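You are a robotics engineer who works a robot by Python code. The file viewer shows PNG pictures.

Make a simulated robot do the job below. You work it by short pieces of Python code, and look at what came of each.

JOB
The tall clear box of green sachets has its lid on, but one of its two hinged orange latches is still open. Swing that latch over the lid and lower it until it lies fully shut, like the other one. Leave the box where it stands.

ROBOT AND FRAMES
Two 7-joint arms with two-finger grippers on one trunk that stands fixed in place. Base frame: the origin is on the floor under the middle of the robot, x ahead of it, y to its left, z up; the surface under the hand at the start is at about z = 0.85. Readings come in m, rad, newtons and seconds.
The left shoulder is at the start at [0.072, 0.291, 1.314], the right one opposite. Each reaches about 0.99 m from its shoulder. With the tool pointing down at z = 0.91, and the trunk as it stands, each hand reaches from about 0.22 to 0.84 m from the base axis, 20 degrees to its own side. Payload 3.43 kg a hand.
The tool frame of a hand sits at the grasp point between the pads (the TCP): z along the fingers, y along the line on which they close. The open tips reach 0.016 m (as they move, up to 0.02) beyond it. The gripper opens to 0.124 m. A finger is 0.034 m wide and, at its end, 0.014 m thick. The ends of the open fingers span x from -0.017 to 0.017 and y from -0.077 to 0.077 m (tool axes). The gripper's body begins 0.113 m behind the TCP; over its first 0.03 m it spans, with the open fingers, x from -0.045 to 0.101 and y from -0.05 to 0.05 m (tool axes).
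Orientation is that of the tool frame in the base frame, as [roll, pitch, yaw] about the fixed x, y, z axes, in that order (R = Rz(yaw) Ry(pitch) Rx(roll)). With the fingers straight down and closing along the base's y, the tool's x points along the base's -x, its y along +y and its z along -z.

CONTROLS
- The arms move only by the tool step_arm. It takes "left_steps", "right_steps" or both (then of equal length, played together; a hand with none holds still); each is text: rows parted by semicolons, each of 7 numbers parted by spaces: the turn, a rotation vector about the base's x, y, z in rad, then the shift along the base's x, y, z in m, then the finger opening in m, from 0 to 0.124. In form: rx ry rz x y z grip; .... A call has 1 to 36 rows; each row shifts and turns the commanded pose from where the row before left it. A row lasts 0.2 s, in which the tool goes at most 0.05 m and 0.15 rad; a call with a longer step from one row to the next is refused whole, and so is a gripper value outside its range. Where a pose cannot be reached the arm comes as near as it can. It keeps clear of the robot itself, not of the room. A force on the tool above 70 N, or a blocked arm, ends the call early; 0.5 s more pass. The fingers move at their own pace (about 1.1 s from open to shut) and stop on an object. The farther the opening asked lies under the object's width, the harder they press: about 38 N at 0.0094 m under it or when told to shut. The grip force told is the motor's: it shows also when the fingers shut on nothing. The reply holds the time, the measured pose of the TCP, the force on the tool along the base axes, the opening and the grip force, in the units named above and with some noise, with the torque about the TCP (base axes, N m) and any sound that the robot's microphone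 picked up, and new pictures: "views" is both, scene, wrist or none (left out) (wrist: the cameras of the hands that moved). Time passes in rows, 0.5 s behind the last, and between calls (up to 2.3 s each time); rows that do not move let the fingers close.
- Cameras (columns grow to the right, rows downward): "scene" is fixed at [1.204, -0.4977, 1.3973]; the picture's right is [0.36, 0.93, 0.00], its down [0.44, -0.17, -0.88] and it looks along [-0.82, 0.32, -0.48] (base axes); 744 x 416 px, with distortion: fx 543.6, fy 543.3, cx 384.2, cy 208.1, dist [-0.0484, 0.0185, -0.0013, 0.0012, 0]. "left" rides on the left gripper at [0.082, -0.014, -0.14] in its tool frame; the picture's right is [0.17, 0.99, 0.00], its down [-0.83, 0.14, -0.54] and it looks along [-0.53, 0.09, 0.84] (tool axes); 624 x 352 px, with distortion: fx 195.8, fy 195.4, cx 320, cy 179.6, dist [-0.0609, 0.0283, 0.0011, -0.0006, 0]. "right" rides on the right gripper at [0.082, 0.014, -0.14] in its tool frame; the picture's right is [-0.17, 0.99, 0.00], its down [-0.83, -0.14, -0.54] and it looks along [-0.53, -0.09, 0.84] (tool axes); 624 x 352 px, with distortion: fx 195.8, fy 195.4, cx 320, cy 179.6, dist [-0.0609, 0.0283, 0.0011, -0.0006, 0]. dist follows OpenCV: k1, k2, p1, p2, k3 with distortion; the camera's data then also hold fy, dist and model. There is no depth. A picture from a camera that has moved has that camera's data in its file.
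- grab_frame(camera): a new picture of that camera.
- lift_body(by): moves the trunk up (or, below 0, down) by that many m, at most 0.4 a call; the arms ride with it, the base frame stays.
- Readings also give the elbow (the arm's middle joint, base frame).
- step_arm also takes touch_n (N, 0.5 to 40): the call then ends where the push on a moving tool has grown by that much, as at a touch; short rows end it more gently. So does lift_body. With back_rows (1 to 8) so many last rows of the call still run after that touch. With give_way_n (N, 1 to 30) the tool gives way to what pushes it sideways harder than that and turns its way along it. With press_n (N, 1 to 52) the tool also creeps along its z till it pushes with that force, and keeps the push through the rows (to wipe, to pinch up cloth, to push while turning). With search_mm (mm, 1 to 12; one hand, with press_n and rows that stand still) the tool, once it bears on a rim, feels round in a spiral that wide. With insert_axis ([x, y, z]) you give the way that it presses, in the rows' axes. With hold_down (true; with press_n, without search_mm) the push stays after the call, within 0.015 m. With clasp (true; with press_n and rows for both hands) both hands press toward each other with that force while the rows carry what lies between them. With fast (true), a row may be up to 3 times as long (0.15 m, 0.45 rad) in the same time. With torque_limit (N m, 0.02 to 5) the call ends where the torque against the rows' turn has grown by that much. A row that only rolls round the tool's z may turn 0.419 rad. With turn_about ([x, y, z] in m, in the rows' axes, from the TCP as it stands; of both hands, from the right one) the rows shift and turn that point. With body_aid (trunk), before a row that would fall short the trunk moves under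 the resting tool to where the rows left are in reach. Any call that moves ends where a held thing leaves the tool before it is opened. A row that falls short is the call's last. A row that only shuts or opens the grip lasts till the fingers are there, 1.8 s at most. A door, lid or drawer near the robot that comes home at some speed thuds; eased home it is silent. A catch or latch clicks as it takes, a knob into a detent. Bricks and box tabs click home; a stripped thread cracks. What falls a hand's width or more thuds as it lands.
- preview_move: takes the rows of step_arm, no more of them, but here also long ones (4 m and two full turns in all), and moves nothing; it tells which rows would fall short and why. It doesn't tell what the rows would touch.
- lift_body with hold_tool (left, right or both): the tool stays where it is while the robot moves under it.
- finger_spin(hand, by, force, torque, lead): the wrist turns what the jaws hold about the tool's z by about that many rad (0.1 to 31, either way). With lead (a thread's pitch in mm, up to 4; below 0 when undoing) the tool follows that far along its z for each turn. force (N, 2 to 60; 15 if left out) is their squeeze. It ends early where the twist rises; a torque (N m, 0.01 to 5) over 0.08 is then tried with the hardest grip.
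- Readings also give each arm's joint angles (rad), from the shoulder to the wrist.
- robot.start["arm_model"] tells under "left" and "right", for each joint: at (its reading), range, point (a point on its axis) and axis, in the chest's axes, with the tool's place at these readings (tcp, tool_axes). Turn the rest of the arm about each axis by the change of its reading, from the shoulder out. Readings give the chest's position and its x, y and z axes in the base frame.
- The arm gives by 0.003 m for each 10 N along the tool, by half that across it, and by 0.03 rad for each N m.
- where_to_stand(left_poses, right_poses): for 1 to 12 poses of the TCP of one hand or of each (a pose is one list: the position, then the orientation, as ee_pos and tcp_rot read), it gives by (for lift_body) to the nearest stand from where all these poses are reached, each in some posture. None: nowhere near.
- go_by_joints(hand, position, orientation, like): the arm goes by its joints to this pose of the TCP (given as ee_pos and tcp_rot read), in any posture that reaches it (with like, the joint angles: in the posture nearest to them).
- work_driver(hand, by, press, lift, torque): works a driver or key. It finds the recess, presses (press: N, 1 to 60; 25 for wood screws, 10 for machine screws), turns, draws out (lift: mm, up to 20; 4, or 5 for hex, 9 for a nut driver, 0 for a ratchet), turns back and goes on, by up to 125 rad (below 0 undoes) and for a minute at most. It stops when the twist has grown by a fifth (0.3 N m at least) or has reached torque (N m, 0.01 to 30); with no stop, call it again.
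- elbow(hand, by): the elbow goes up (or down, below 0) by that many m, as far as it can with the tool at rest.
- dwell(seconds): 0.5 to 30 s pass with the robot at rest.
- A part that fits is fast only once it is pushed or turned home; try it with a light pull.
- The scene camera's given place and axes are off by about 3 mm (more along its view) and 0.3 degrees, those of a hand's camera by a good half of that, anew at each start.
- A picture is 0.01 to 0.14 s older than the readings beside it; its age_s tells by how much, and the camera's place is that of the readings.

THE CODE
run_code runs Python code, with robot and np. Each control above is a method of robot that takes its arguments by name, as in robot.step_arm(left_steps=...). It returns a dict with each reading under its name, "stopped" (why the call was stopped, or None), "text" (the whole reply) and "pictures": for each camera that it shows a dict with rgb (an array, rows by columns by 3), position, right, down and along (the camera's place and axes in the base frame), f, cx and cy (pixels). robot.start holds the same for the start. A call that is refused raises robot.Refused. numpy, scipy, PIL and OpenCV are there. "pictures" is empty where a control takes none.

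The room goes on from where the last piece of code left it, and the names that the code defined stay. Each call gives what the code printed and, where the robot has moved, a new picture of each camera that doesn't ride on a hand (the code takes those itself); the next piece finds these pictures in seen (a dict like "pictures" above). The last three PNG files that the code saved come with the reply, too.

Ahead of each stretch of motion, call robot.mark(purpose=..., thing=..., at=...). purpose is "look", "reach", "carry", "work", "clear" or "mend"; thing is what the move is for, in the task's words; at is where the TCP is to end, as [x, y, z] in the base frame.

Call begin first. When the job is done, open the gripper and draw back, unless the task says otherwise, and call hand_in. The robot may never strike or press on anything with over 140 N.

Request:
begin()

```text
The code runs in /workdir/runs/start0.
time_s: 0.0
left_ee_pos: [0.5134, 0.0244, 1.2121]
left_tcp_rot: [3.141, 0.0, 3.141]
left_wrist_force: [0.9, 0.4, -1.1]
left_ft_torque: [-0.02, 0.02, 0.02]
left_width: 0.124
left_grip_force: 0.0
left_joint angles: [2.929, -0.014, -2.185, 1.66, -0.855, 0.85, -3.011]
left_elbow: [0.3234, 0.2565, 1.6028]
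right_ee_pos: [0.4586, -0.4288, 1.2062]
right_tcp_rot: [-3.141, -0.001, -3.141]
right_wrist_force: [0.6, 0.3, 0.4]
right_ft_torque: [-0.02, -0.01, -0.01]
right_width: 0.1243
right_grip_force: 0.1
right_joint angles: [0.056, 2.309, 0.599, 2.012, -1.311, 0.63, 2.464]
right_elbow: [0.2016, -0.5628, 1.5536]
trunk travel left (down, up): [-0.469, 0.122]
chest position: [0.0539, 0.0005, 1.3219]
chest axes: [[0.8992, 0.0002, -0.4376], [-0.0002, 1.0, 0.0], [0.4376, 0.0001, 0.8992]]
at 0 s; pictures: scene
```

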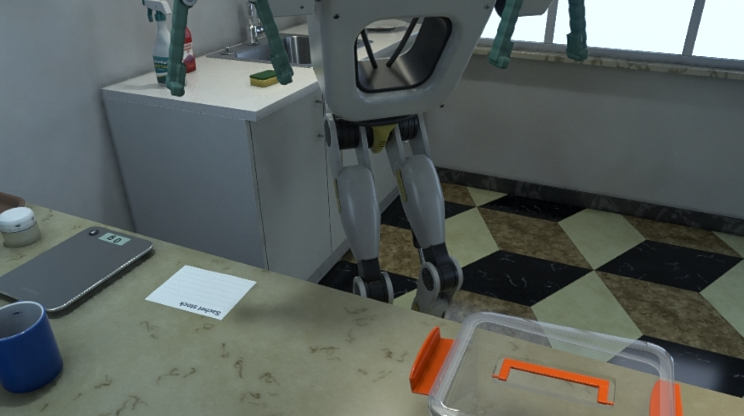

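```python
from PIL import Image
import cv2, json
P={}
for c in ['scene','left','right']:
    r=robot.grab_frame(camera=c)
    p=r['pictures'][c]; P[c]=p
    print(c,{k:v for k,v in p.items() if k!='rgb'})
    im=Image.fromarray(p['rgb']); im.resize((im.width*2,im.height*2),Image.LANCZOS).save(f'{c}0.png')
print(robot.start.keys())
print(robot.start['arm_model'])
```

```text
scene {'position': array([ 1.204 , -0.4977,  1.3973]), 'right': array([0.3646, 0.9312, 0.    ]), 'down': array([ 0.444 , -0.1738, -0.879 ]), 'along': array([-0.8185,  0.3205, -0.4768]), 'f': 543.6, 'cx': 384.2, 'cy': 208.1, 'fy': 543.3, 'dist': array([-0.0484,  0.0185, -0.0013,  0.0012,  0.    ]), 'model': 'radial', 'age_s': 0.097}
left {'position': array([0.4301, 0.011 , 1.3526]), 'right': array([-0.1657,  0.9861,  0.0014]), 'down': array([0.8307, 0.1388, 0.5391]), 'along': array([ 0.5316,  0.0904, -0.8422]), 'f': 195.8, 'cx': 320.0, 'cy': 179.6, 'fy': 195.4, 'dist': array([-0.0609,  0.0283,  0.0011, -0.0006,  0.    ]), 'model': 'radial', 'age_s': 0.049}
right {'position': array([ 0.3753, -0.4155,  1.3464]), 'right': array([ 1.653e-01,  9.862e-01, -7.000e-04]), 'down': array([ 0.8305, -0.1388,  0.5394]), 'along': array([ 0.5319, -0.0897, -0.842 ]), 'f': 195.8, 'cx': 320.0, 'cy': 179.6, 'fy': 195.4, 'dist': array([-0.0609,  0.0283,  0.0011, -0.0006,  0.    ]), 'model': 'radial', 'age_s': 0.044}
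dict_keys(['stopped', 'text', 'time_s', 'left_ee_pos', 'left_tcp_rot', 'left_wrist_force', 'left_ft_torque', 'left_width', 'left_grip_force', 'left_joint angles', 'left_elbow', 'right_ee_pos', 'right_tcp_rot', 'right_wrist_force', 'right_ft_torque', 'right_width', 'right_grip_force', 'right_joint angles', 'right_elbow', 'trunk travel left (down, up)', 'chest position', 'chest axes', 'pictures', 'arm_model'])
{'left': {'at': [2.92954, -0.01361, -2.18498, 1.65998, -0.85556, 0.85015, -3.00999], 'range': [[-1.15192, 2.96706], [-0.40143, 2.56563], [-2.56563, 2.56563], [0.03491, 2.51327], [-1.46608, 1.46608], [-2.00713, 2.00713], [-3.00197, 3.00197]], 'point': [[0.02, 0.2161, 0.0], [0.02, 0.291, 0.0], [0.0443, 0.2894, 0.1128], [0.119, 0.2595, 0.3719], [0.2758, 0.0333, 0.3426], [0.3528, 0.0254, 0.3212], [0.3768, 0.0254, 0.2717]], 'axis': [[0.0, -1.0, 0.0], [-0.9776, 0.0, 0.2105], [-0.2105, 0.0136, -0.9775], [0.8006, 0.5763, -0.1644], [-0.2597, 0.0864, -0.9618], [0.1173, 0.9914, 0.0573], [-0.4375, -0.0002, 0.8992]], 'slides': [False, False, False, False, False, False, False], 'tcp': [0.46, 0.0255, 0.1008], 'tool_axes': [[-0.8992, -0.0007, -0.4375], [-0.0007, 1.0, -0.0001], [0.4375, 0.0002, -0.8992]]}, 'right': {'at': [0.0555, 2.30977, 0.59795, 2.01167, -1.31127, 0.62954, 2.46458], 'range': [[-1.15192, 2.96706], [-0.40143, 2.56563], [-2.56563, 2.56563], [0.03491, 2.51327], [-1.46608, 1.46608], [-2.00713, 2.00713], [-3.00197, 3.00197]], 'point': [[0.02, -0.216, 0.0], [0.02, -0.291, 0.0], [0.0157, -0.3763, 0.0776], [0.0314, -0.5632, 0.2736], [0.2451, -0.3985, 0.3352], [0.3066, -0.4281, 0.293], [0.3307, -0.4281, 0.2436]], 'axis': [[0.0, -1.0, 0.0], [-0.9985, 0.0, -0.0554], [-0.0373, -0.7392, 0.6725], [-0.5959, 0.5567, 0.5788], [0.3085, -0.5067, 0.805], [0.5637, 0.7791, 0.2744], [0.4377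, 0.0, -0.8991]], 'slides': [False, False, False, False, False, False, False], 'tcp': [0.4139, -0.4281, 0.0727], 'tool_axes': [[-0.8991, 0.0005, -0.4377], [0.0004, 1.0, 0.0002], [0.4377, 0.0, -0.8991]]}}
at 0 s; pictures: scene0.png, left0.png, right0.png
```

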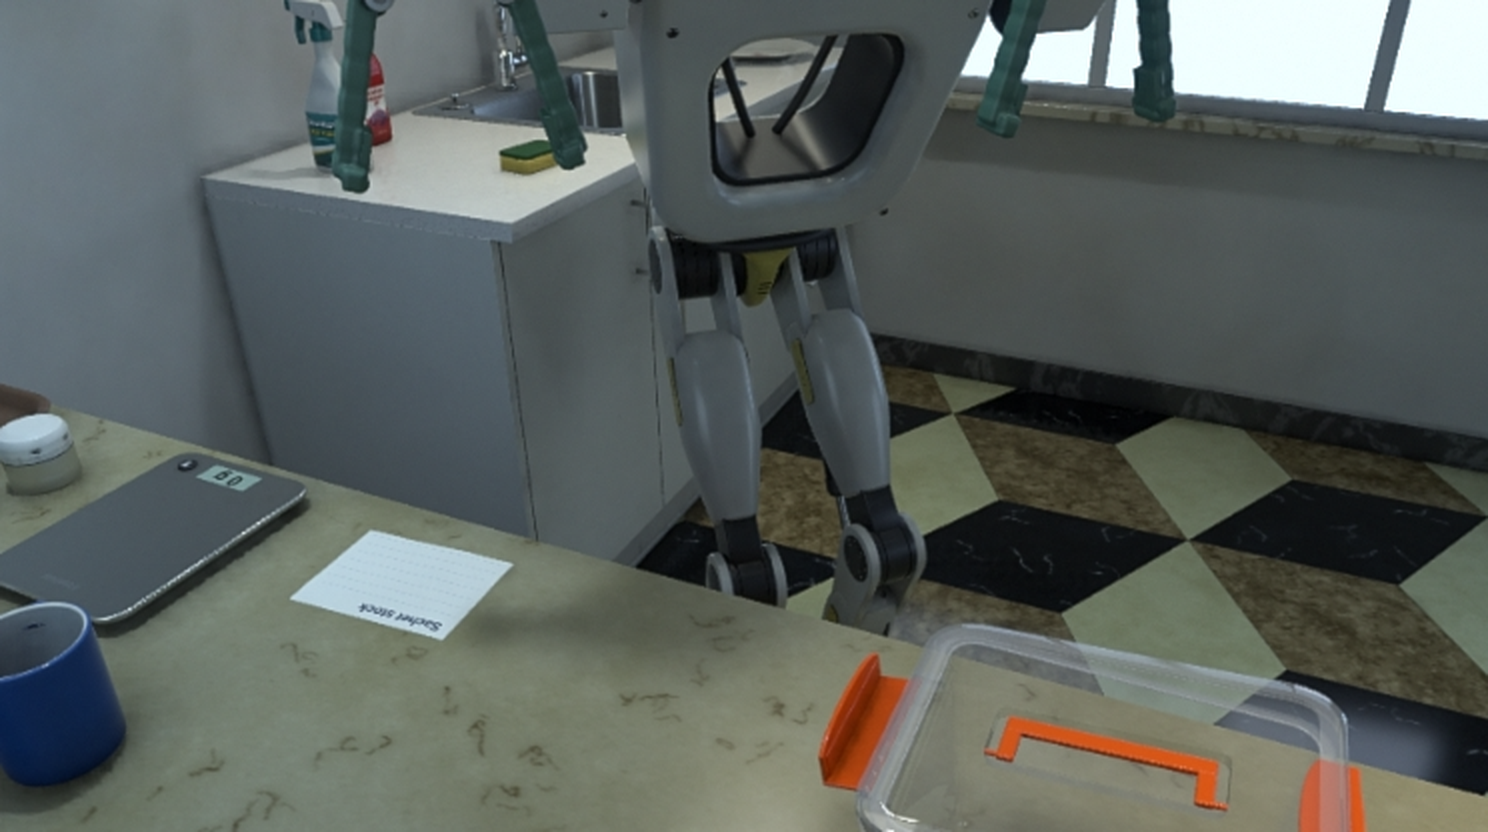

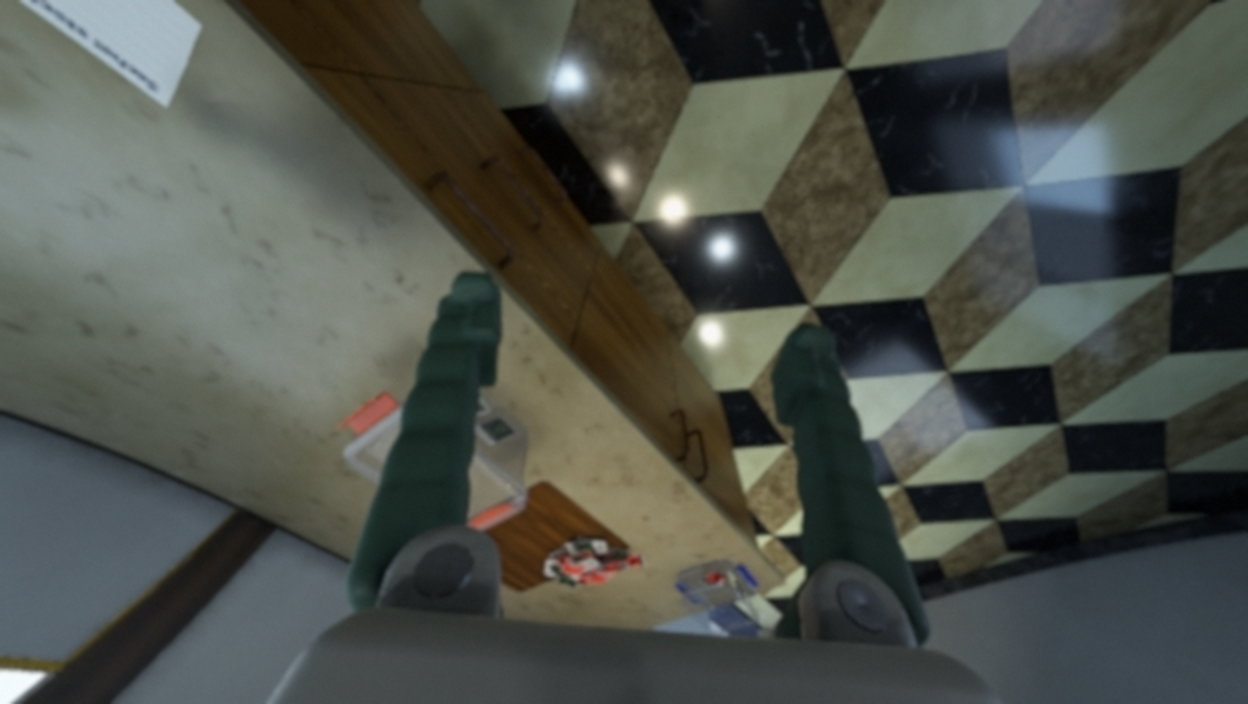

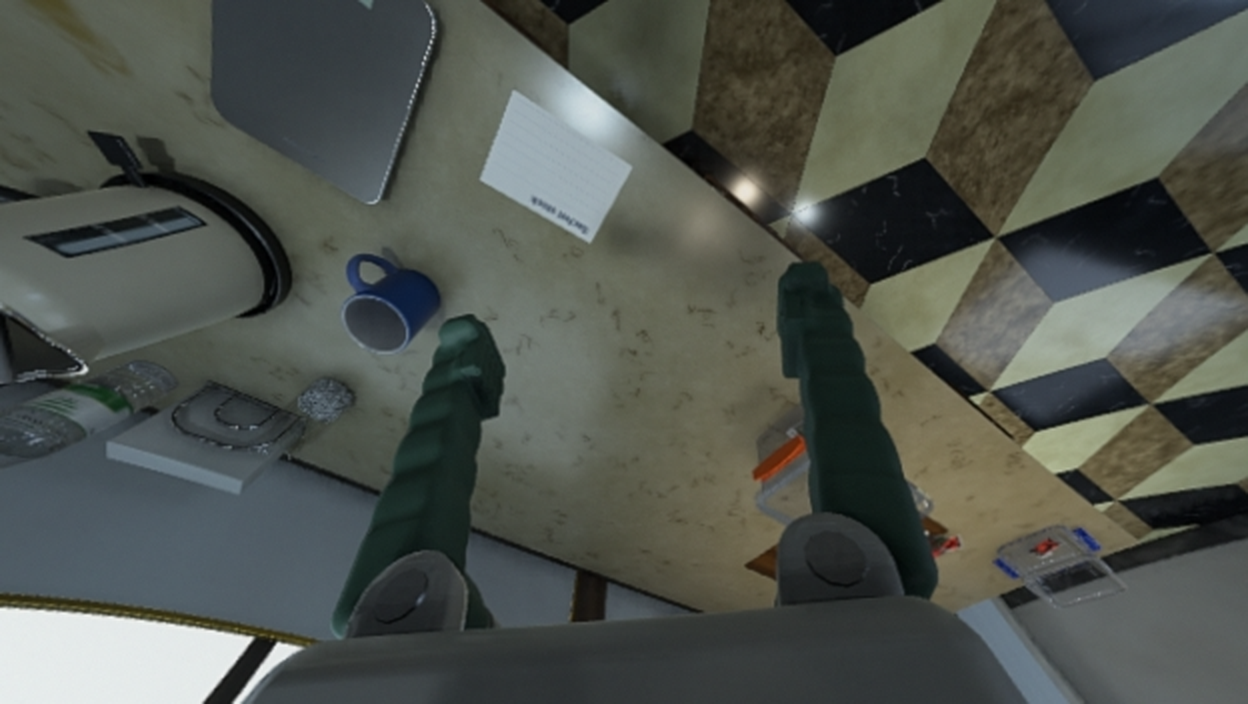

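```python
def crop(p,box,s,name,grid=10):
    im=Image.fromarray(p['rgb']).crop(box); im=im.resize((im.width*s,im.height*s),Image.BICUBIC)
    a=np.array(im).copy()
    if grid:
        for x in range((box[0]//grid+1)*grid,box[2],grid):
            X=int((x-box[0]+.5)*s); cv2.line(a,(X,0),(X,8),(255,255,0),1); 
            if x%(2*grid)==0: cv2.putText(a,str(x),(X-12,22),0,.4,(255,255,0),1)
        for y in range((box[1]//grid+1)*grid,box[3],grid):
            Y=int((y-box[1]+.5)*s); cv2.line(a,(0,Y),(8,Y),(255,255,0),1); cv2.putText(a,str(y),(10,Y+4),0,.4,(255,255,0),1)
    Image.fromarray(a).save(name)
crop(P['scene'],(390,290,720,416),4,'a.png')
crop(P['left'],(150,180,300,300),8,'b.png')
crop(P['right'],(350,180,500,300),8,'c.png')
def ray(p,u,v):
    K=np.array([[p['f'],0,p['cx']],[0,p['fy'],p['cy']],[0,0,1]])
    x,y=cv2.undistortPoints(np.array([[[u,v]]],float),K,np.array(p['dist']))[0,0]
    d=x*p['right']+y*p['down']+p['along']; return np.array(p['position']),d/np.linalg.norm(d)
def onz(p,u,v,z):
    o,d=ray(p,u,v); return o+d*(z-o[2])/d[2]
def tri(*obs):
    A=np.zeros((3,3));b=np.zeros(3);R=[]
    for p,u,v in obs:
        o,d=ray(p,u,v);M=np.eye(3)-np.outer(d,d);A+=M;b+=M@o;R.append((o,M))
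    X=np.linalg.solve(A,b); return X,[round(float(np.linalg.norm(M@(X-o))),4) for o,M in R]
def proj(p,X):
    X=np.atleast_2d(X)-p['position']; c=np.stack([X@p['right'],X@p['down'],X@p['along']],1)
    K=np.array([[p['f'],0,p['cx']],[0,p['fy'],p['cy']],[0,0,1]])
    return cv2.projectPoints(c,np.zeros(3),np.zeros(3),K,np.array(p['dist']))[0][:,0]
```

```text
at 0 s; pictures: a.png, b.png, c.png
```

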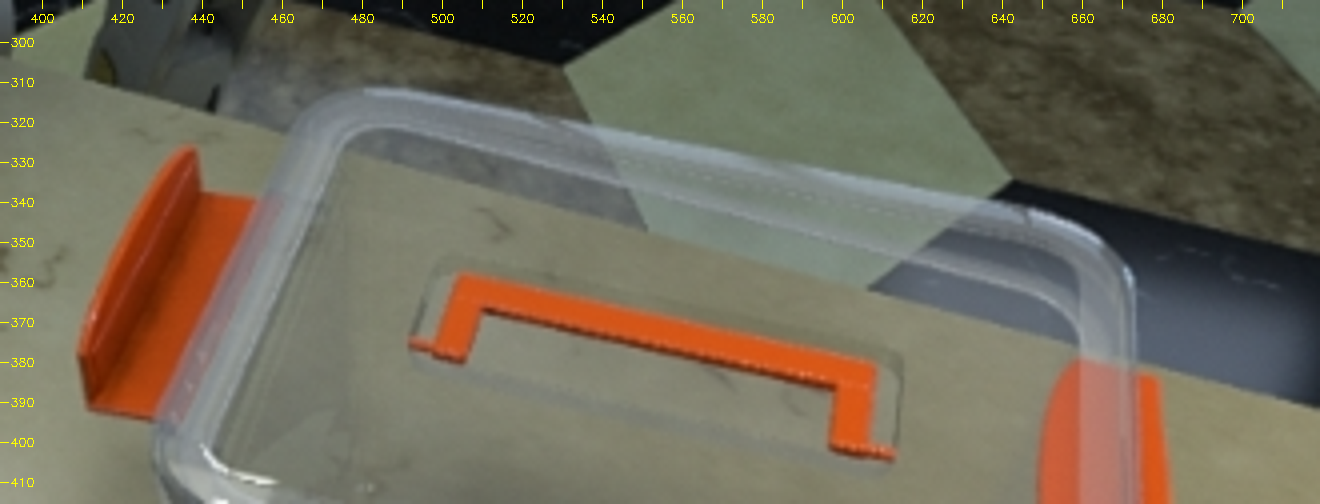

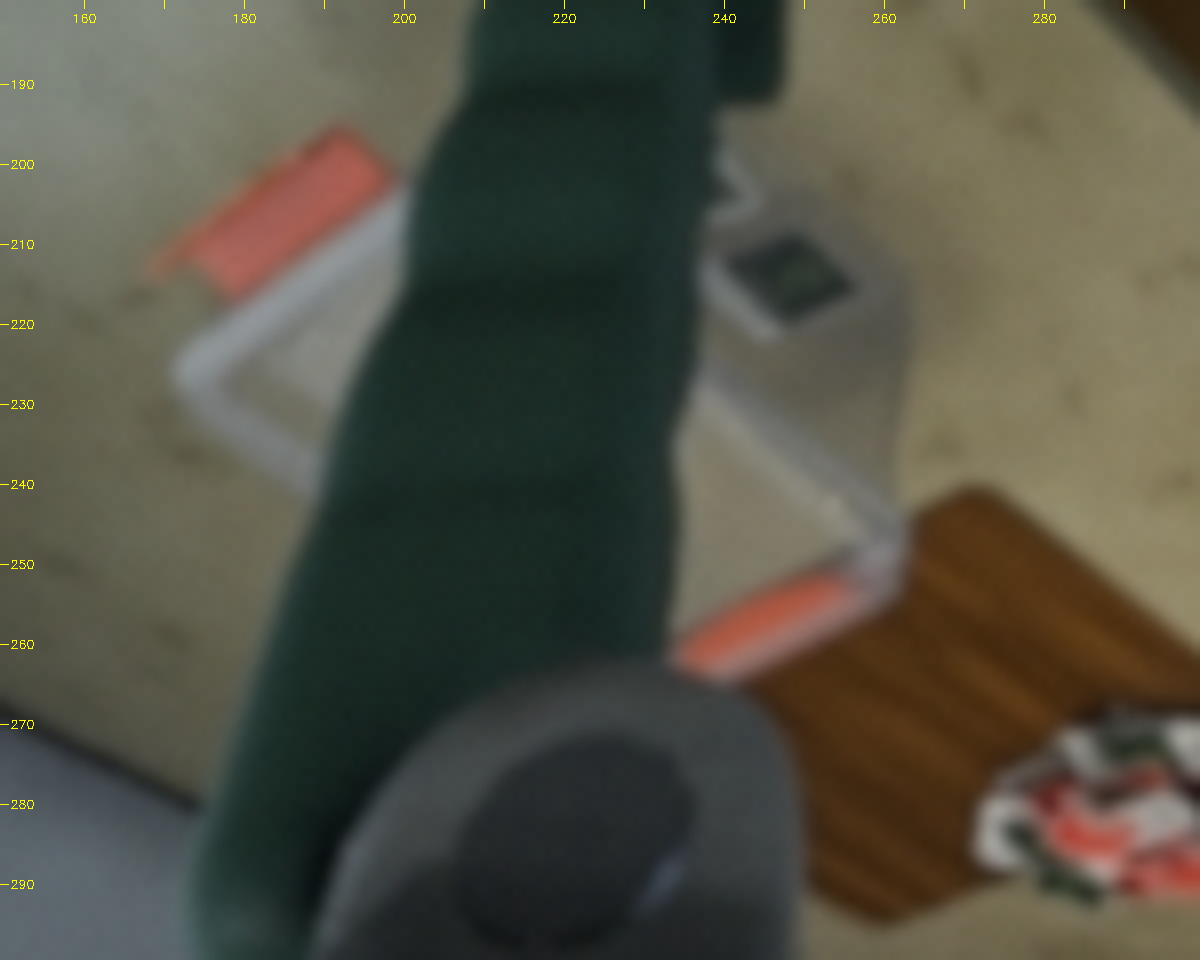

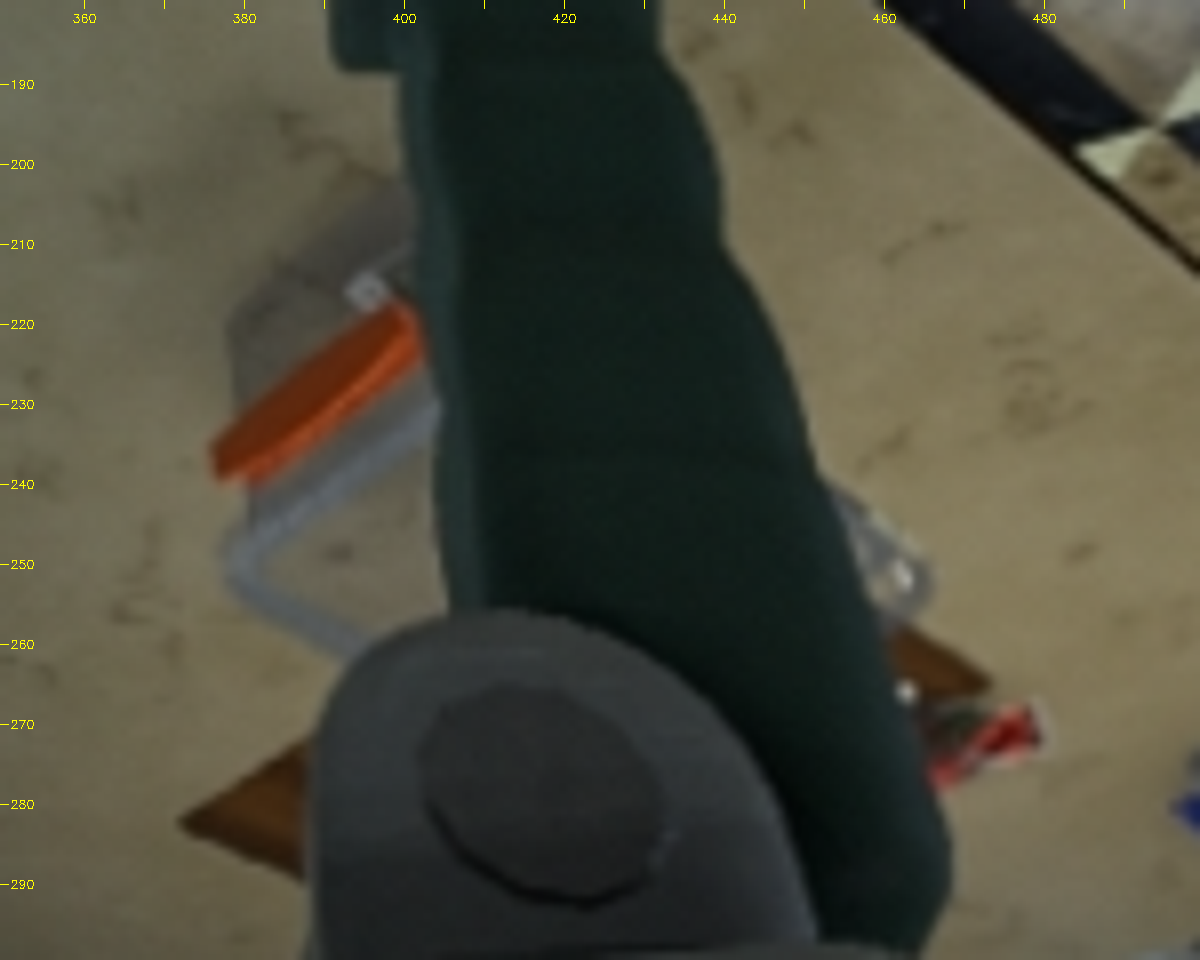

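```python
S,L,R=P['scene'],P['left'],P['right']
print('paper', tri((S,221.5,319.5),(L,83.5,52.5),(R,295.5,121)))
print('paper', tri((S,256,282),(L,100.5,14),(R,315.5,83.5)))
print('latch elbow near robot', tri((S,439.5,337.5),(L,192,195.3)))
print('latch elbow far', tri((S,411.5,391.5),(L,173.5,211.5),(R,376.5,236)))
print('latch top far', tri((S,409.5,378),(L,168,214),(R,377,239)))
print('latch top near', tri((S,437.5,326.5),(L,187,198)))
print('latch root near', tri((S,452,339),(L,199,202)))
print('latch root far', tri((S,428,394),(L,179,217.5)))
print('lid corner far -y', tri((S,429,405),(L,171.5,226),(R,377.5,250)))
print('lid corner near +y', tri((S,665,348),(L,263,249),(R,465,252)))
for n,uv in dict(h1=(504,358),h2=(608,381),c=(480,312),d=(648,341)).items():
    print(n,[np.round(onz(S,*uv,z),3) for z in (1.0,1.03,1.06)])
```

```text
paper (array([ 0.50617114, -0.49741212,  0.84768736]), [0.0028, 0.0021, 0.0038])
paper (array([ 0.42930275, -0.43105614,  0.84858373]), [0.0033, 0.0035, 0.005])
latch elbow near robot (array([ 0.77666993, -0.26081392,  0.96235852]), [0.0002, 0.0002])
latch elbow far (array([ 0.84101338, -0.32461054,  0.96110353]), [0.0017, 0.0034, 0.0031])
latch top far (array([ 0.83604195, -0.326588  ,  0.97677824]), [0.0016, 0.0028, 0.0036])
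latch top near (array([ 0.77399122, -0.263582  ,  0.97794962]), [0.0004, 0.0004])
latch root near (array([ 0.79059299, -0.24737305,  0.96637729]), [0.0043, 0.0043])
latch root far (array([ 0.85593453, -0.31021249,  0.96818731]), [0.0032, 0.0032])
lid corner far -y (array([ 0.87856149, -0.32561576,  0.98082969]), [0.0023, 0.0017, 0.0035])
lid corner near +y (array([ 0.9159272 , -0.07217888,  0.99530908]), [0.0055, 0.0015, 0.0052])
h1 [array([ 0.865, -0.234,  1.   ]), array([ 0.891, -0.254,  1.03 ]), array([ 0.917, -0.274,  1.06 ])]
h2 [array([ 0.93 , -0.157,  1.   ]), array([ 0.951, -0.183,  1.03 ]), array([ 0.972, -0.208,  1.06 ])]
c [array([ 0.792, -0.22 ,  1.   ]), array([ 0.823, -0.241,  1.03 ]), array([ 0.855, -0.262,  1.06 ])]
d [array([ 0.901, -0.078,  1.   ]), array([ 0.924, -0.109,  1.03 ]), array([ 0.947, -0.141,  1.06 ])]
at 0 s; pictures: none, as the robot has not moved
```

```python
from scipy.spatial.transform import Rotation as Rot, Slerp
for z in (0.962,):
    a=onz(S,439.5,337.5,z); b=onz(S,411.5,391.5,z); print(a,b,np.linalg.norm(b-a),np.degrees(np.arctan2(*(b-a)[1::-1])))
a=onz(S,504,358,.985); b=onz(S,608,381,.985); print(a,b,np.degrees(np.arctan2(*(b-a)[1::-1])))
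a=onz(S,490,312,.985); b=onz(S,640,340,.985); print(a,b,np.degrees(np.arctan2(*(b-a)[1::-1])))
yaw=np.radians(48)
U=np.array([np.cos(yaw),np.sin(yaw),0]); W=np.array([np.sin(yaw),-np.cos(yaw),0]); Z=np.array([0,0,1.])
E0=np.array([0.809,-0.293,0.962])
def ori(phi):
    f=np.radians(phi); z=U*np.sin(f)-Z*np.cos(f); x=-U*np.cos(f)-Z*np.sin(f)
    return Rot.from_matrix(np.stack([x,np.cross(z,x),z],1))
cur=dict(p=np.array(robot.start['right_ee_pos']),R=Rot.from_euler('xyz',robot.start['right_tcp_rot']))
def rows(poses,g,p0=None,R0=None):
    p=cur['p'] if p0 is None else p0; Rr=cur['R'] if R0 is None else R0; out=[]
    for i,(q,Q) in enumerate(poses):
        gg=g[i] if hasattr(g,'__len__') else g
        out.append(' '.join(f'{v:.5f}' for v in [*(Q*Rr.inv()).as_rotvec(),*(q-p),gg])); p,Rr=q,Q
    return '; '.join(out)
def line(p1,R1,n,p0=None,R0=None,ease=True):
    p0=cur['p'] if p0 is None else p0; R0=cur['R'] if R0 is None else R0
    sl=Slerp([0,1],Rot.concatenate([R0,R1])); t=np.arange(1,n+1)/n
    if ease: t=0.5*t+0.5*(3*t*t-2*t**3)
    return [(p0+(p1-p0)*k,sl(min(k,1))) for k in t]
test=[(E0-0.10*U+0.09*Z,ori(45)),(E0-0.04*U,ori(55)),(E0-0.01*U-0.01*Z,ori(55)),(E0+0.01*U+0.03*Z,ori(40)),(E0+0.035*U+0.05*Z,ori(15)),(E0+0.035*U+0.04*Z,ori(0))]
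print(robot.preview_move(right_steps=rows(test,0))['text'])
```

```text
[ 0.77620313 -0.26075904  0.962     ] [ 0.83957729 -0.3246144   0.962     ] 0.08996549678832667 -45.216701541793164
[ 0.85262396 -0.22401952  0.985     ] [ 0.92004191 -0.14402156  0.985     ] 49.87762049451642
[ 0.78117704 -0.19822124  0.985     ] [ 0.88530252 -0.06888179  0.985     ] 51.16399736884941
right hand would fall short: row 5, 6 (row 5: joint 2 at its end (1 is at the shoulder); short by 0.027 m and 0.384 rad; the last pose is in reach with the trunk moved by -0.1 m; with body_aid the robot looks for a place from which the rows are in reach)
at 0 s; pictures: scene
```

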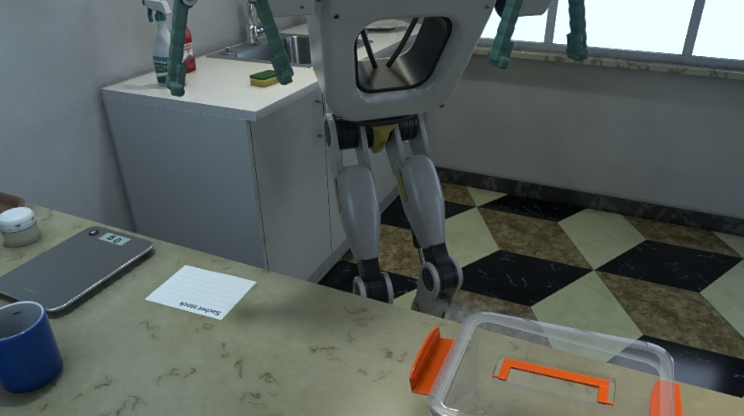

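```python
for ph0,ph1 in [(45,45),(55,40),(55,35),(55,30),(60,45)]:
    test=[(E0-0.10*U+0.09*Z,ori(45)),(E0-0.04*U,ori(ph0)),(E0-0.015*U-0.015*Z,ori(ph0)),(E0+0.01*U+0.03*Z,ori((ph0+ph1)/2)),(E0+0.04*U+0.07*Z,ori(ph1)),(E0+0.045*U+0.04*Z,ori(ph1)),(E0-0.04*U+0.14*Z,ori(ph1))]
    print(ph0,ph1,robot.preview_move(right_steps=rows(test,0))['text'])
crop(P['scene'],(140,0,320,110),6,'a.png')
crop(P['scene'],(470,0,610,85),7,'b.png')
```

```text
45 45 every row is in reach
55 40 right hand would fall short: row 5, 6 (row 5: joint 2 at its end (1 is at the shoulder); short by 0.006 m and 0.017 rad; another posture of the arm reaches the last pose; with body_aid the robot looks for a place from which the rows are in reach)
55 35 right hand would fall short: row 5, 6, 7 (row 5: joint 2 at its end (1 is at the shoulder); short by 0.022 m and 0.07 rad; another posture of the arm reaches the last pose; with body_aid the robot looks for a place from which the rows are in reach)
55 30 right hand would fall short: row 5, 6, 7 (row 5: joint 2 at its end (1 is at the shoulder); short by 0.031 m and 0.14 rad; another posture of the arm reaches the last pose; with body_aid the robot looks for a place from which the rows are in reach)
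60 45 every row is in reach
at 0 s; pictures: scene, a.png, b.png
```

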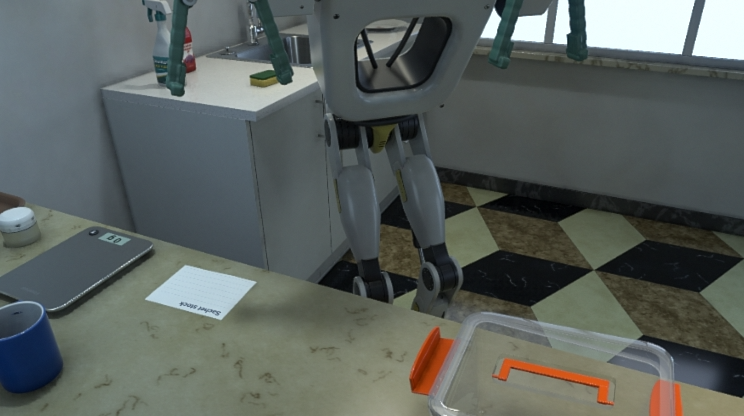

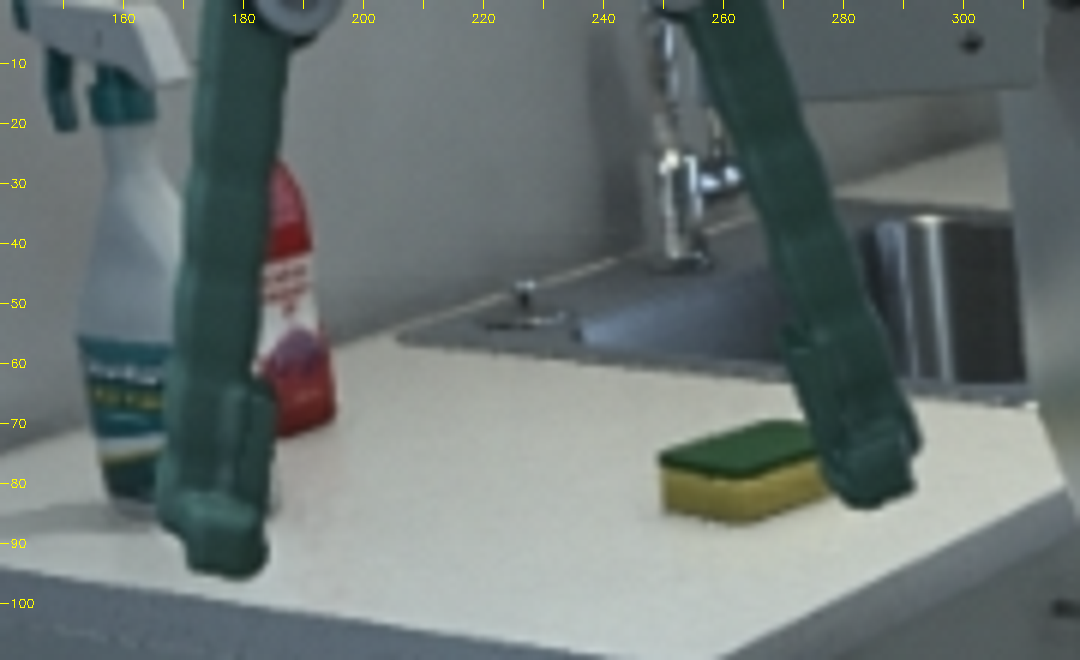

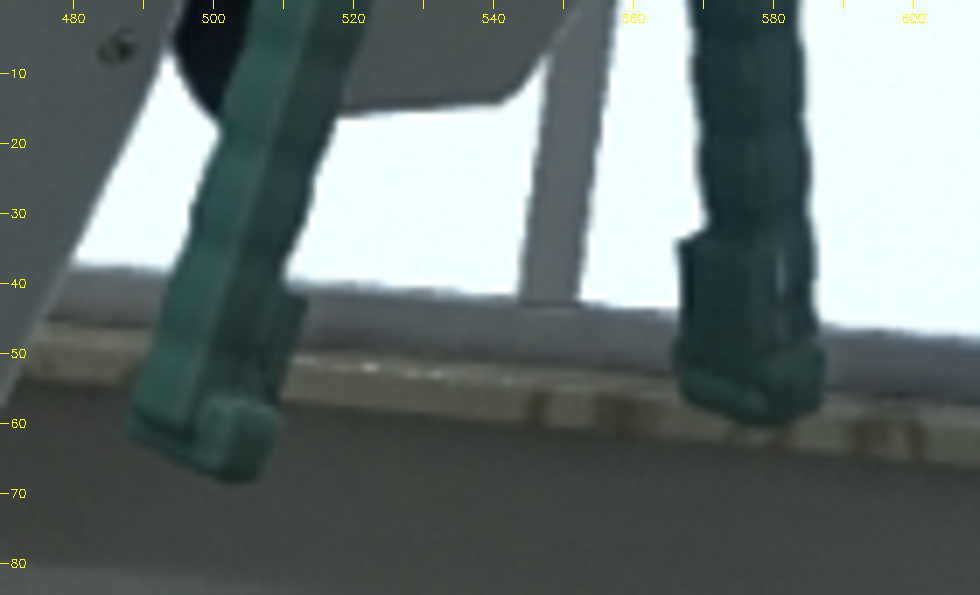

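```python
def go(poses,g=0,**kw):
    r=robot.step_arm(right_steps=rows(poses,g),views='both',**kw)
    if r['stopped'] is None: cur['p'],cur['R']=poses[-1]
    else: cur['p']=np.array(r['right_ee_pos']); cur['R']=Rot.from_euler('xyz',r['right_tcp_rot'])
    print({k:r[k] for k in r if k.startswith('right') or k in('stopped','time_s')}); 
    print([l for l in r['text'].split('\n') if not l.startswith(('left','right','chest','trunk'))])
    return r
def big(p,name,s=2):
    im=Image.fromarray(p['rgb']); im.resize((im.width*s,im.height*s),Image.LANCZOS).save(name)
tgt=E0-0.085*U+0.065*Z
path=line(tgt,ori(50),14)
print(robot.preview_move(right_steps=rows(path,0))['text'])
robot.mark(purpose='reach',thing='open orange latch',at=[float(v) for v in tgt])
r1=go(path,0)
big(r1['pictures']['right'],'w1.png'); big(r1['pictures']['scene'],'s1.png')
```

```text
every row is in reach
{'stopped': None, 'time_s': 3.2, 'right_ee_pos': [0.752, -0.3563, 1.0281], 'right_tcp_rot': [3.136, 0.868, -2.305], 'right_wrist_force': [0.7, -0.3, 1.1], 'right_ft_torque': [0.0, 0.02, 0.01], 'right_width': 0.0, 'right_grip_force': 35.9, 'right_joint angles': [-0.798, 2.276, 0.695, 1.414, -0.051, 0.414, 1.62], 'right_elbow': [0.3336, -0.571, 1.3706], "right joints allow a turn about the tool's z of": [1.571, -4.887]}
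['time_s: 3.2']
at 3 s; pictures: scene, w1.png, s1.png
```

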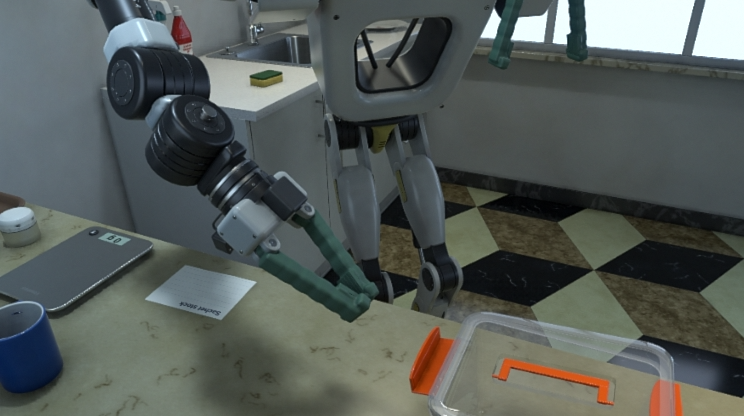

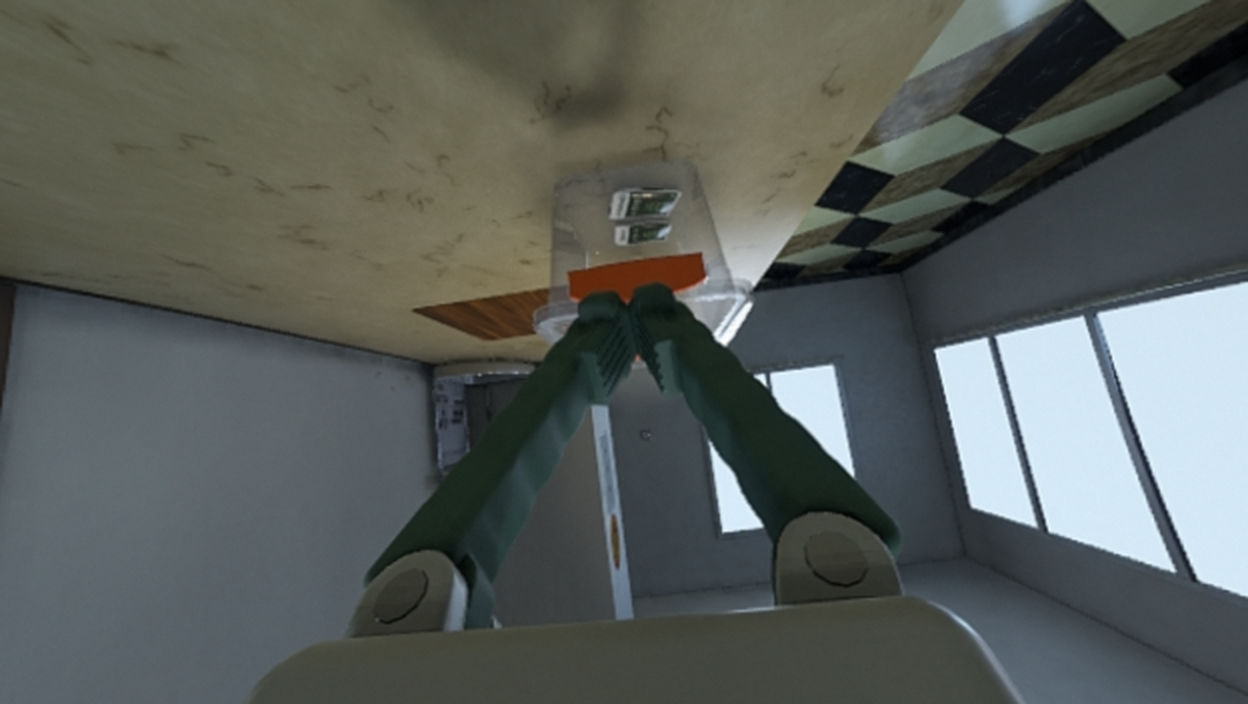

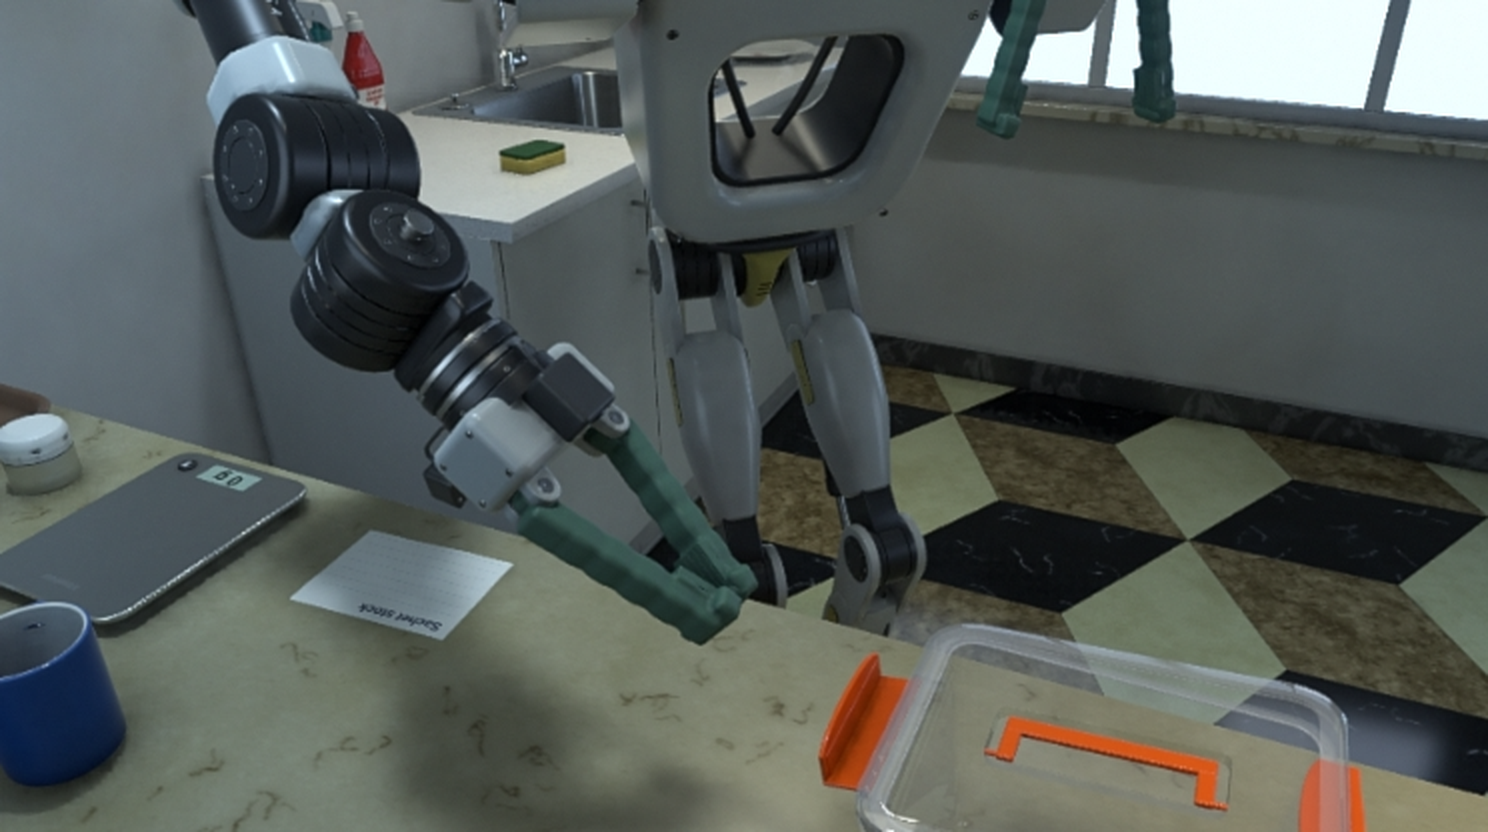

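```python
def avg(c,n=6):
    ps=[robot.grab_frame(camera=c)['pictures'][c] for _ in range(n)]
    p=dict(ps[-1]); p['rgb']=np.mean([q['rgb'] for q in ps],0).round().astype(np.uint8)
    for k in ('position','right','down','along'): p[k]=np.mean([q[k] for q in ps],0)
    return p
W1=avg('right'); S1=avg('scene')
crop(W1,(255,70,390,185),9,'a.png')
crop(S1,(325,265,480,416),7,'b.png')
crop(S1,(630,330,710,416),10,'c.png')
print(W1['position'])
```

```text
[ 0.6354 -0.4666  1.0567]
at 3 s; pictures: a.png, b.png, c.png
```

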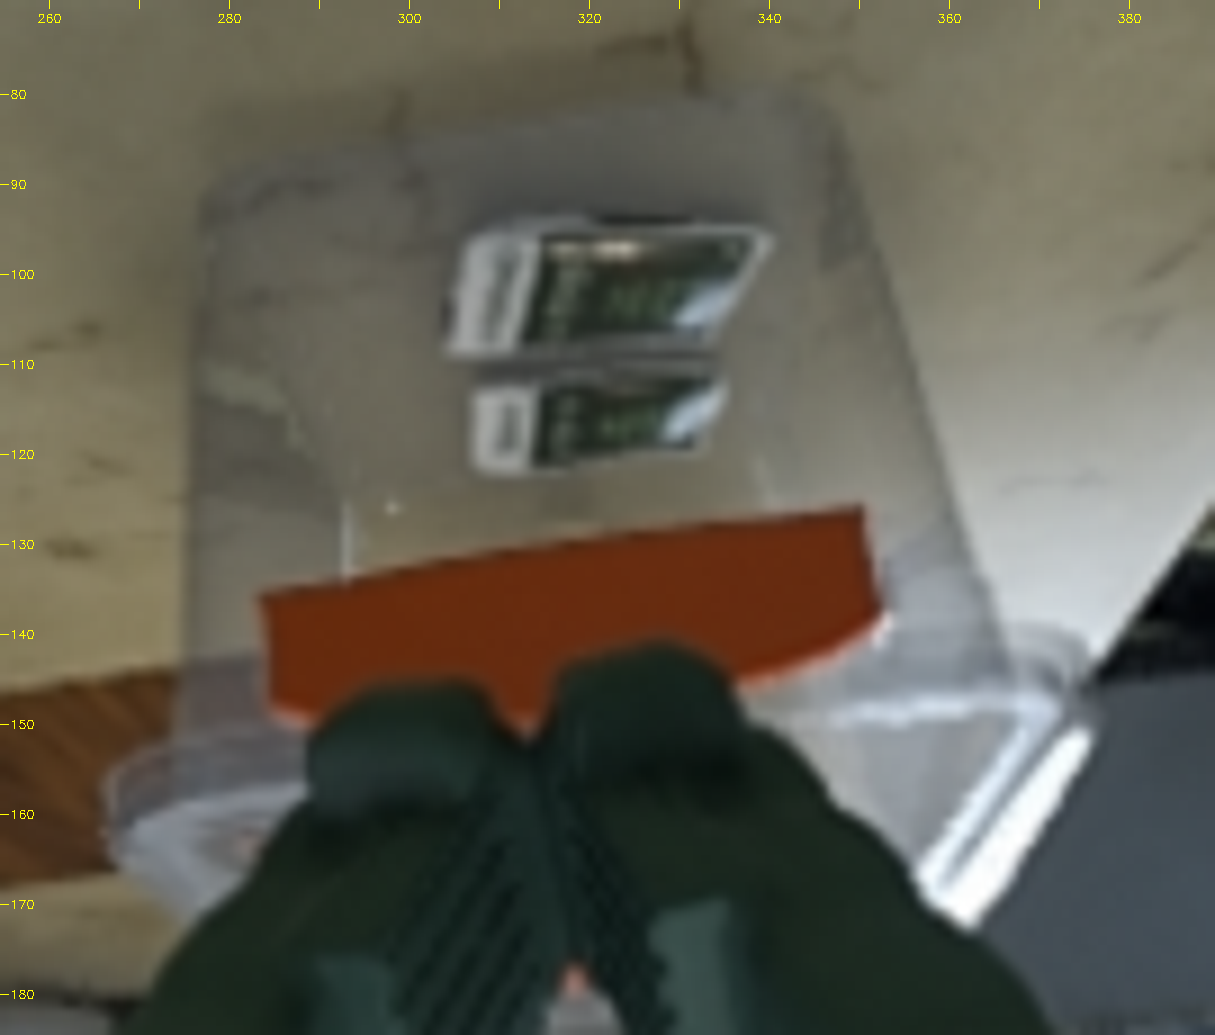

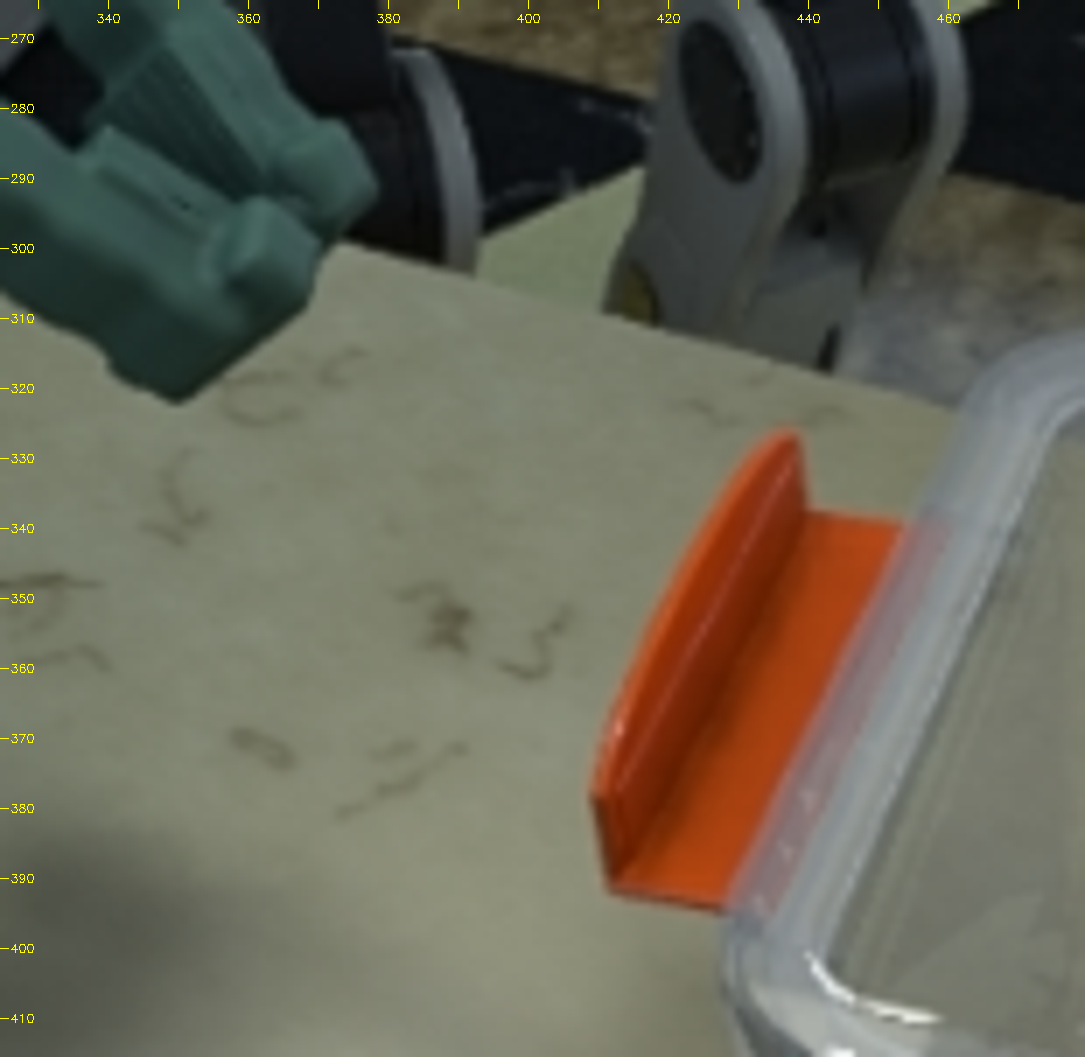

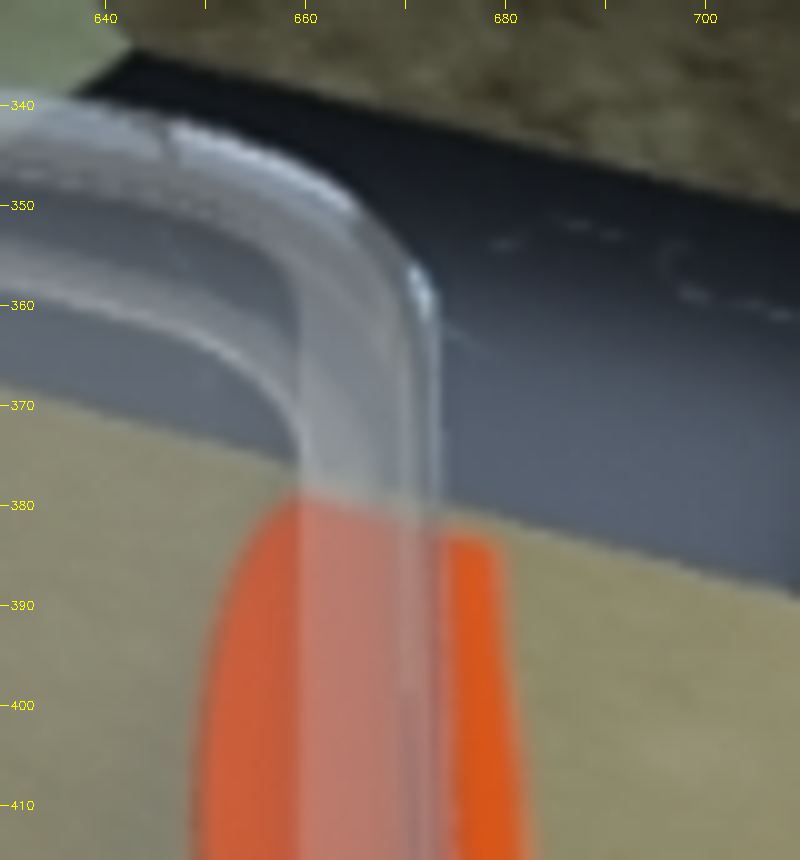

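```python
Ef,e=tri((S1,411.3,391.8),(W1,283.2,135.6)); print('elbow far',Ef,e)
Tf,e=tri((S1,409,378.3),(W1,284.5,148.5)); print('tip far',Tf,e)
Tn,e=tri((S1,437.3,326),(W1,352.8,138)); print('tip near',Tn,e)
En,e=tri((S1,438,339),(W1,350.4,125.6)); print('elbow near',En,e)
d=Ef-En; print(np.linalg.norm(d),np.degrees(np.arctan2(d[1],d[0])))
d=Tf-Tn; print(np.linalg.norm(d),np.degrees(np.arctan2(d[1],d[0])))
yaw=np.radians(45.5)
U=np.array([np.cos(yaw),np.sin(yaw),0]); W=np.array([np.sin(yaw),-np.cos(yaw),0])
E0=(Ef+En)/2
def loc(X): X=np.array(X)-E0; return np.round([X@U,X@W,X@Z],4)
def onw(p,u,v,w):
    o,d=ray(p,u,v); return o+d*(w-(o-E0)@W)/(d@W)
print('E0',E0)
print('far end profile (w=+.045)')
for n,uv in dict(E=(411.3,391.8),Ein=(413,390),T=(409,378.3),Tin=(411.5,378.5),rim=(428,394.5),root=(434.5,395.5)).items(): print(n,loc(onw(S1,*uv,.045)))
print('near end profile (w=-.045)')
for n,uv in dict(Ein=(440,337.6),Tin=(438.5,326.3),rim=(453.5,339),root=(460.5,339.5)).items(): print(n,loc(onw(S1,*uv,-.045)))
print('shut latch near end (w=-.045)')
for n,uv in dict(E=(679.3,383.5),T=(659,379),rim=(673.5,382)).items(): print(n,loc(onw(S1,*uv,-.045)))
print('handle',[loc(onz(S1,*uv,.985)) for uv in [(492,375.5),(613,403),(504,358),(608,381)]])
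L1=avg('left'); crop(L1,(160,185,275,280),10,'a.png')
# fingertip
p=np.array(r1['right_ee_pos']); Rr=Rot.from_euler('xyz',r1['right_tcp_rot'])
a=np.array(Image.fromarray(S1['rgb']).crop((315,260,395,335)).resize((80*12,75*12),Image.BICUBIC)).copy()
for x in(-.017,.017):
  for y in(-.014,0,.014):
    for z in (.008,.02):
        u,v=proj(S1,p+Rr.apply([x,y,z]))[0]; cv2.circle(a,(int((u-315+.5)*12),int((v-260+.5)*12)),3,(255,0,0) if z>.01 else (255,255,0),-1)
Image.fromarray(a).save('b.png')
a=np.array(Image.fromarray(W1['rgb']).crop((275,125,355,200)).resize((80*12,75*12),Image.BICUBIC)).copy()
a=np.clip(a.astype(float)*2,0,255).astype(np.uint8)
for x in(-.017,.017):
  for y in(-.014,0,.014):
    for z in (.008,.02):
        u,v=proj(W1,p+Rr.apply([x,y,z]))[0]; cv2.circle(a,(int((u-275+.5)*12),int((v-125+.5)*12)),3,(255,0,0) if z>.01 else (255,255,0),-1)
Image.fromarray(a).save('c.png')
```

```text
elbow far [ 0.84031326 -0.32701571  0.96013283] [0.0028, 0.0028]
tip far [ 0.83823638 -0.32885345  0.97858447] [0.0024, 0.0024]
tip near [ 0.77630962 -0.26567493  0.97771531] [0.0028, 0.0028]
elbow near [ 0.77795461 -0.26453298  0.95955107] [0.0024, 0.0024]
0.08827814143379058 -45.05695005988104
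0.08847149639816887 -45.573262227140994
E0 [ 0.80913394 -0.29577434  0.95984195]
far end profile (w=+.045)
E [0.0016 0.045  0.0051]
Ein [0.0034 0.045  0.0085]
T [-0.0013  0.045   0.0233]
Tin [0.0013 0.045  0.0241]
rim [0.0197 0.045  0.0089]
root [0.0265 0.045  0.0104]
near end profile (w=-.045)
Ein [ 0.0033 -0.045   0.005 ]
Tin [ 0.0007 -0.045   0.0212]
rim [ 0.0194 -0.045   0.0085]
root [ 0.0276 -0.045   0.0106]
shut latch near end (w=-.045)
E [ 0.2516 -0.045   0.0304]
T [ 0.233  -0.045   0.0294]
rim [ 0.2463 -0.045   0.0304]
handle [array([0.0758, 0.0103, 0.0252]), array([0.1923, 0.0008, 0.0252]), array([ 0.0817, -0.0193,  0.0252]), array([ 0.186 , -0.0273,  0.0252])]
at 3 s; pictures: a.png, b.png, c.png
```

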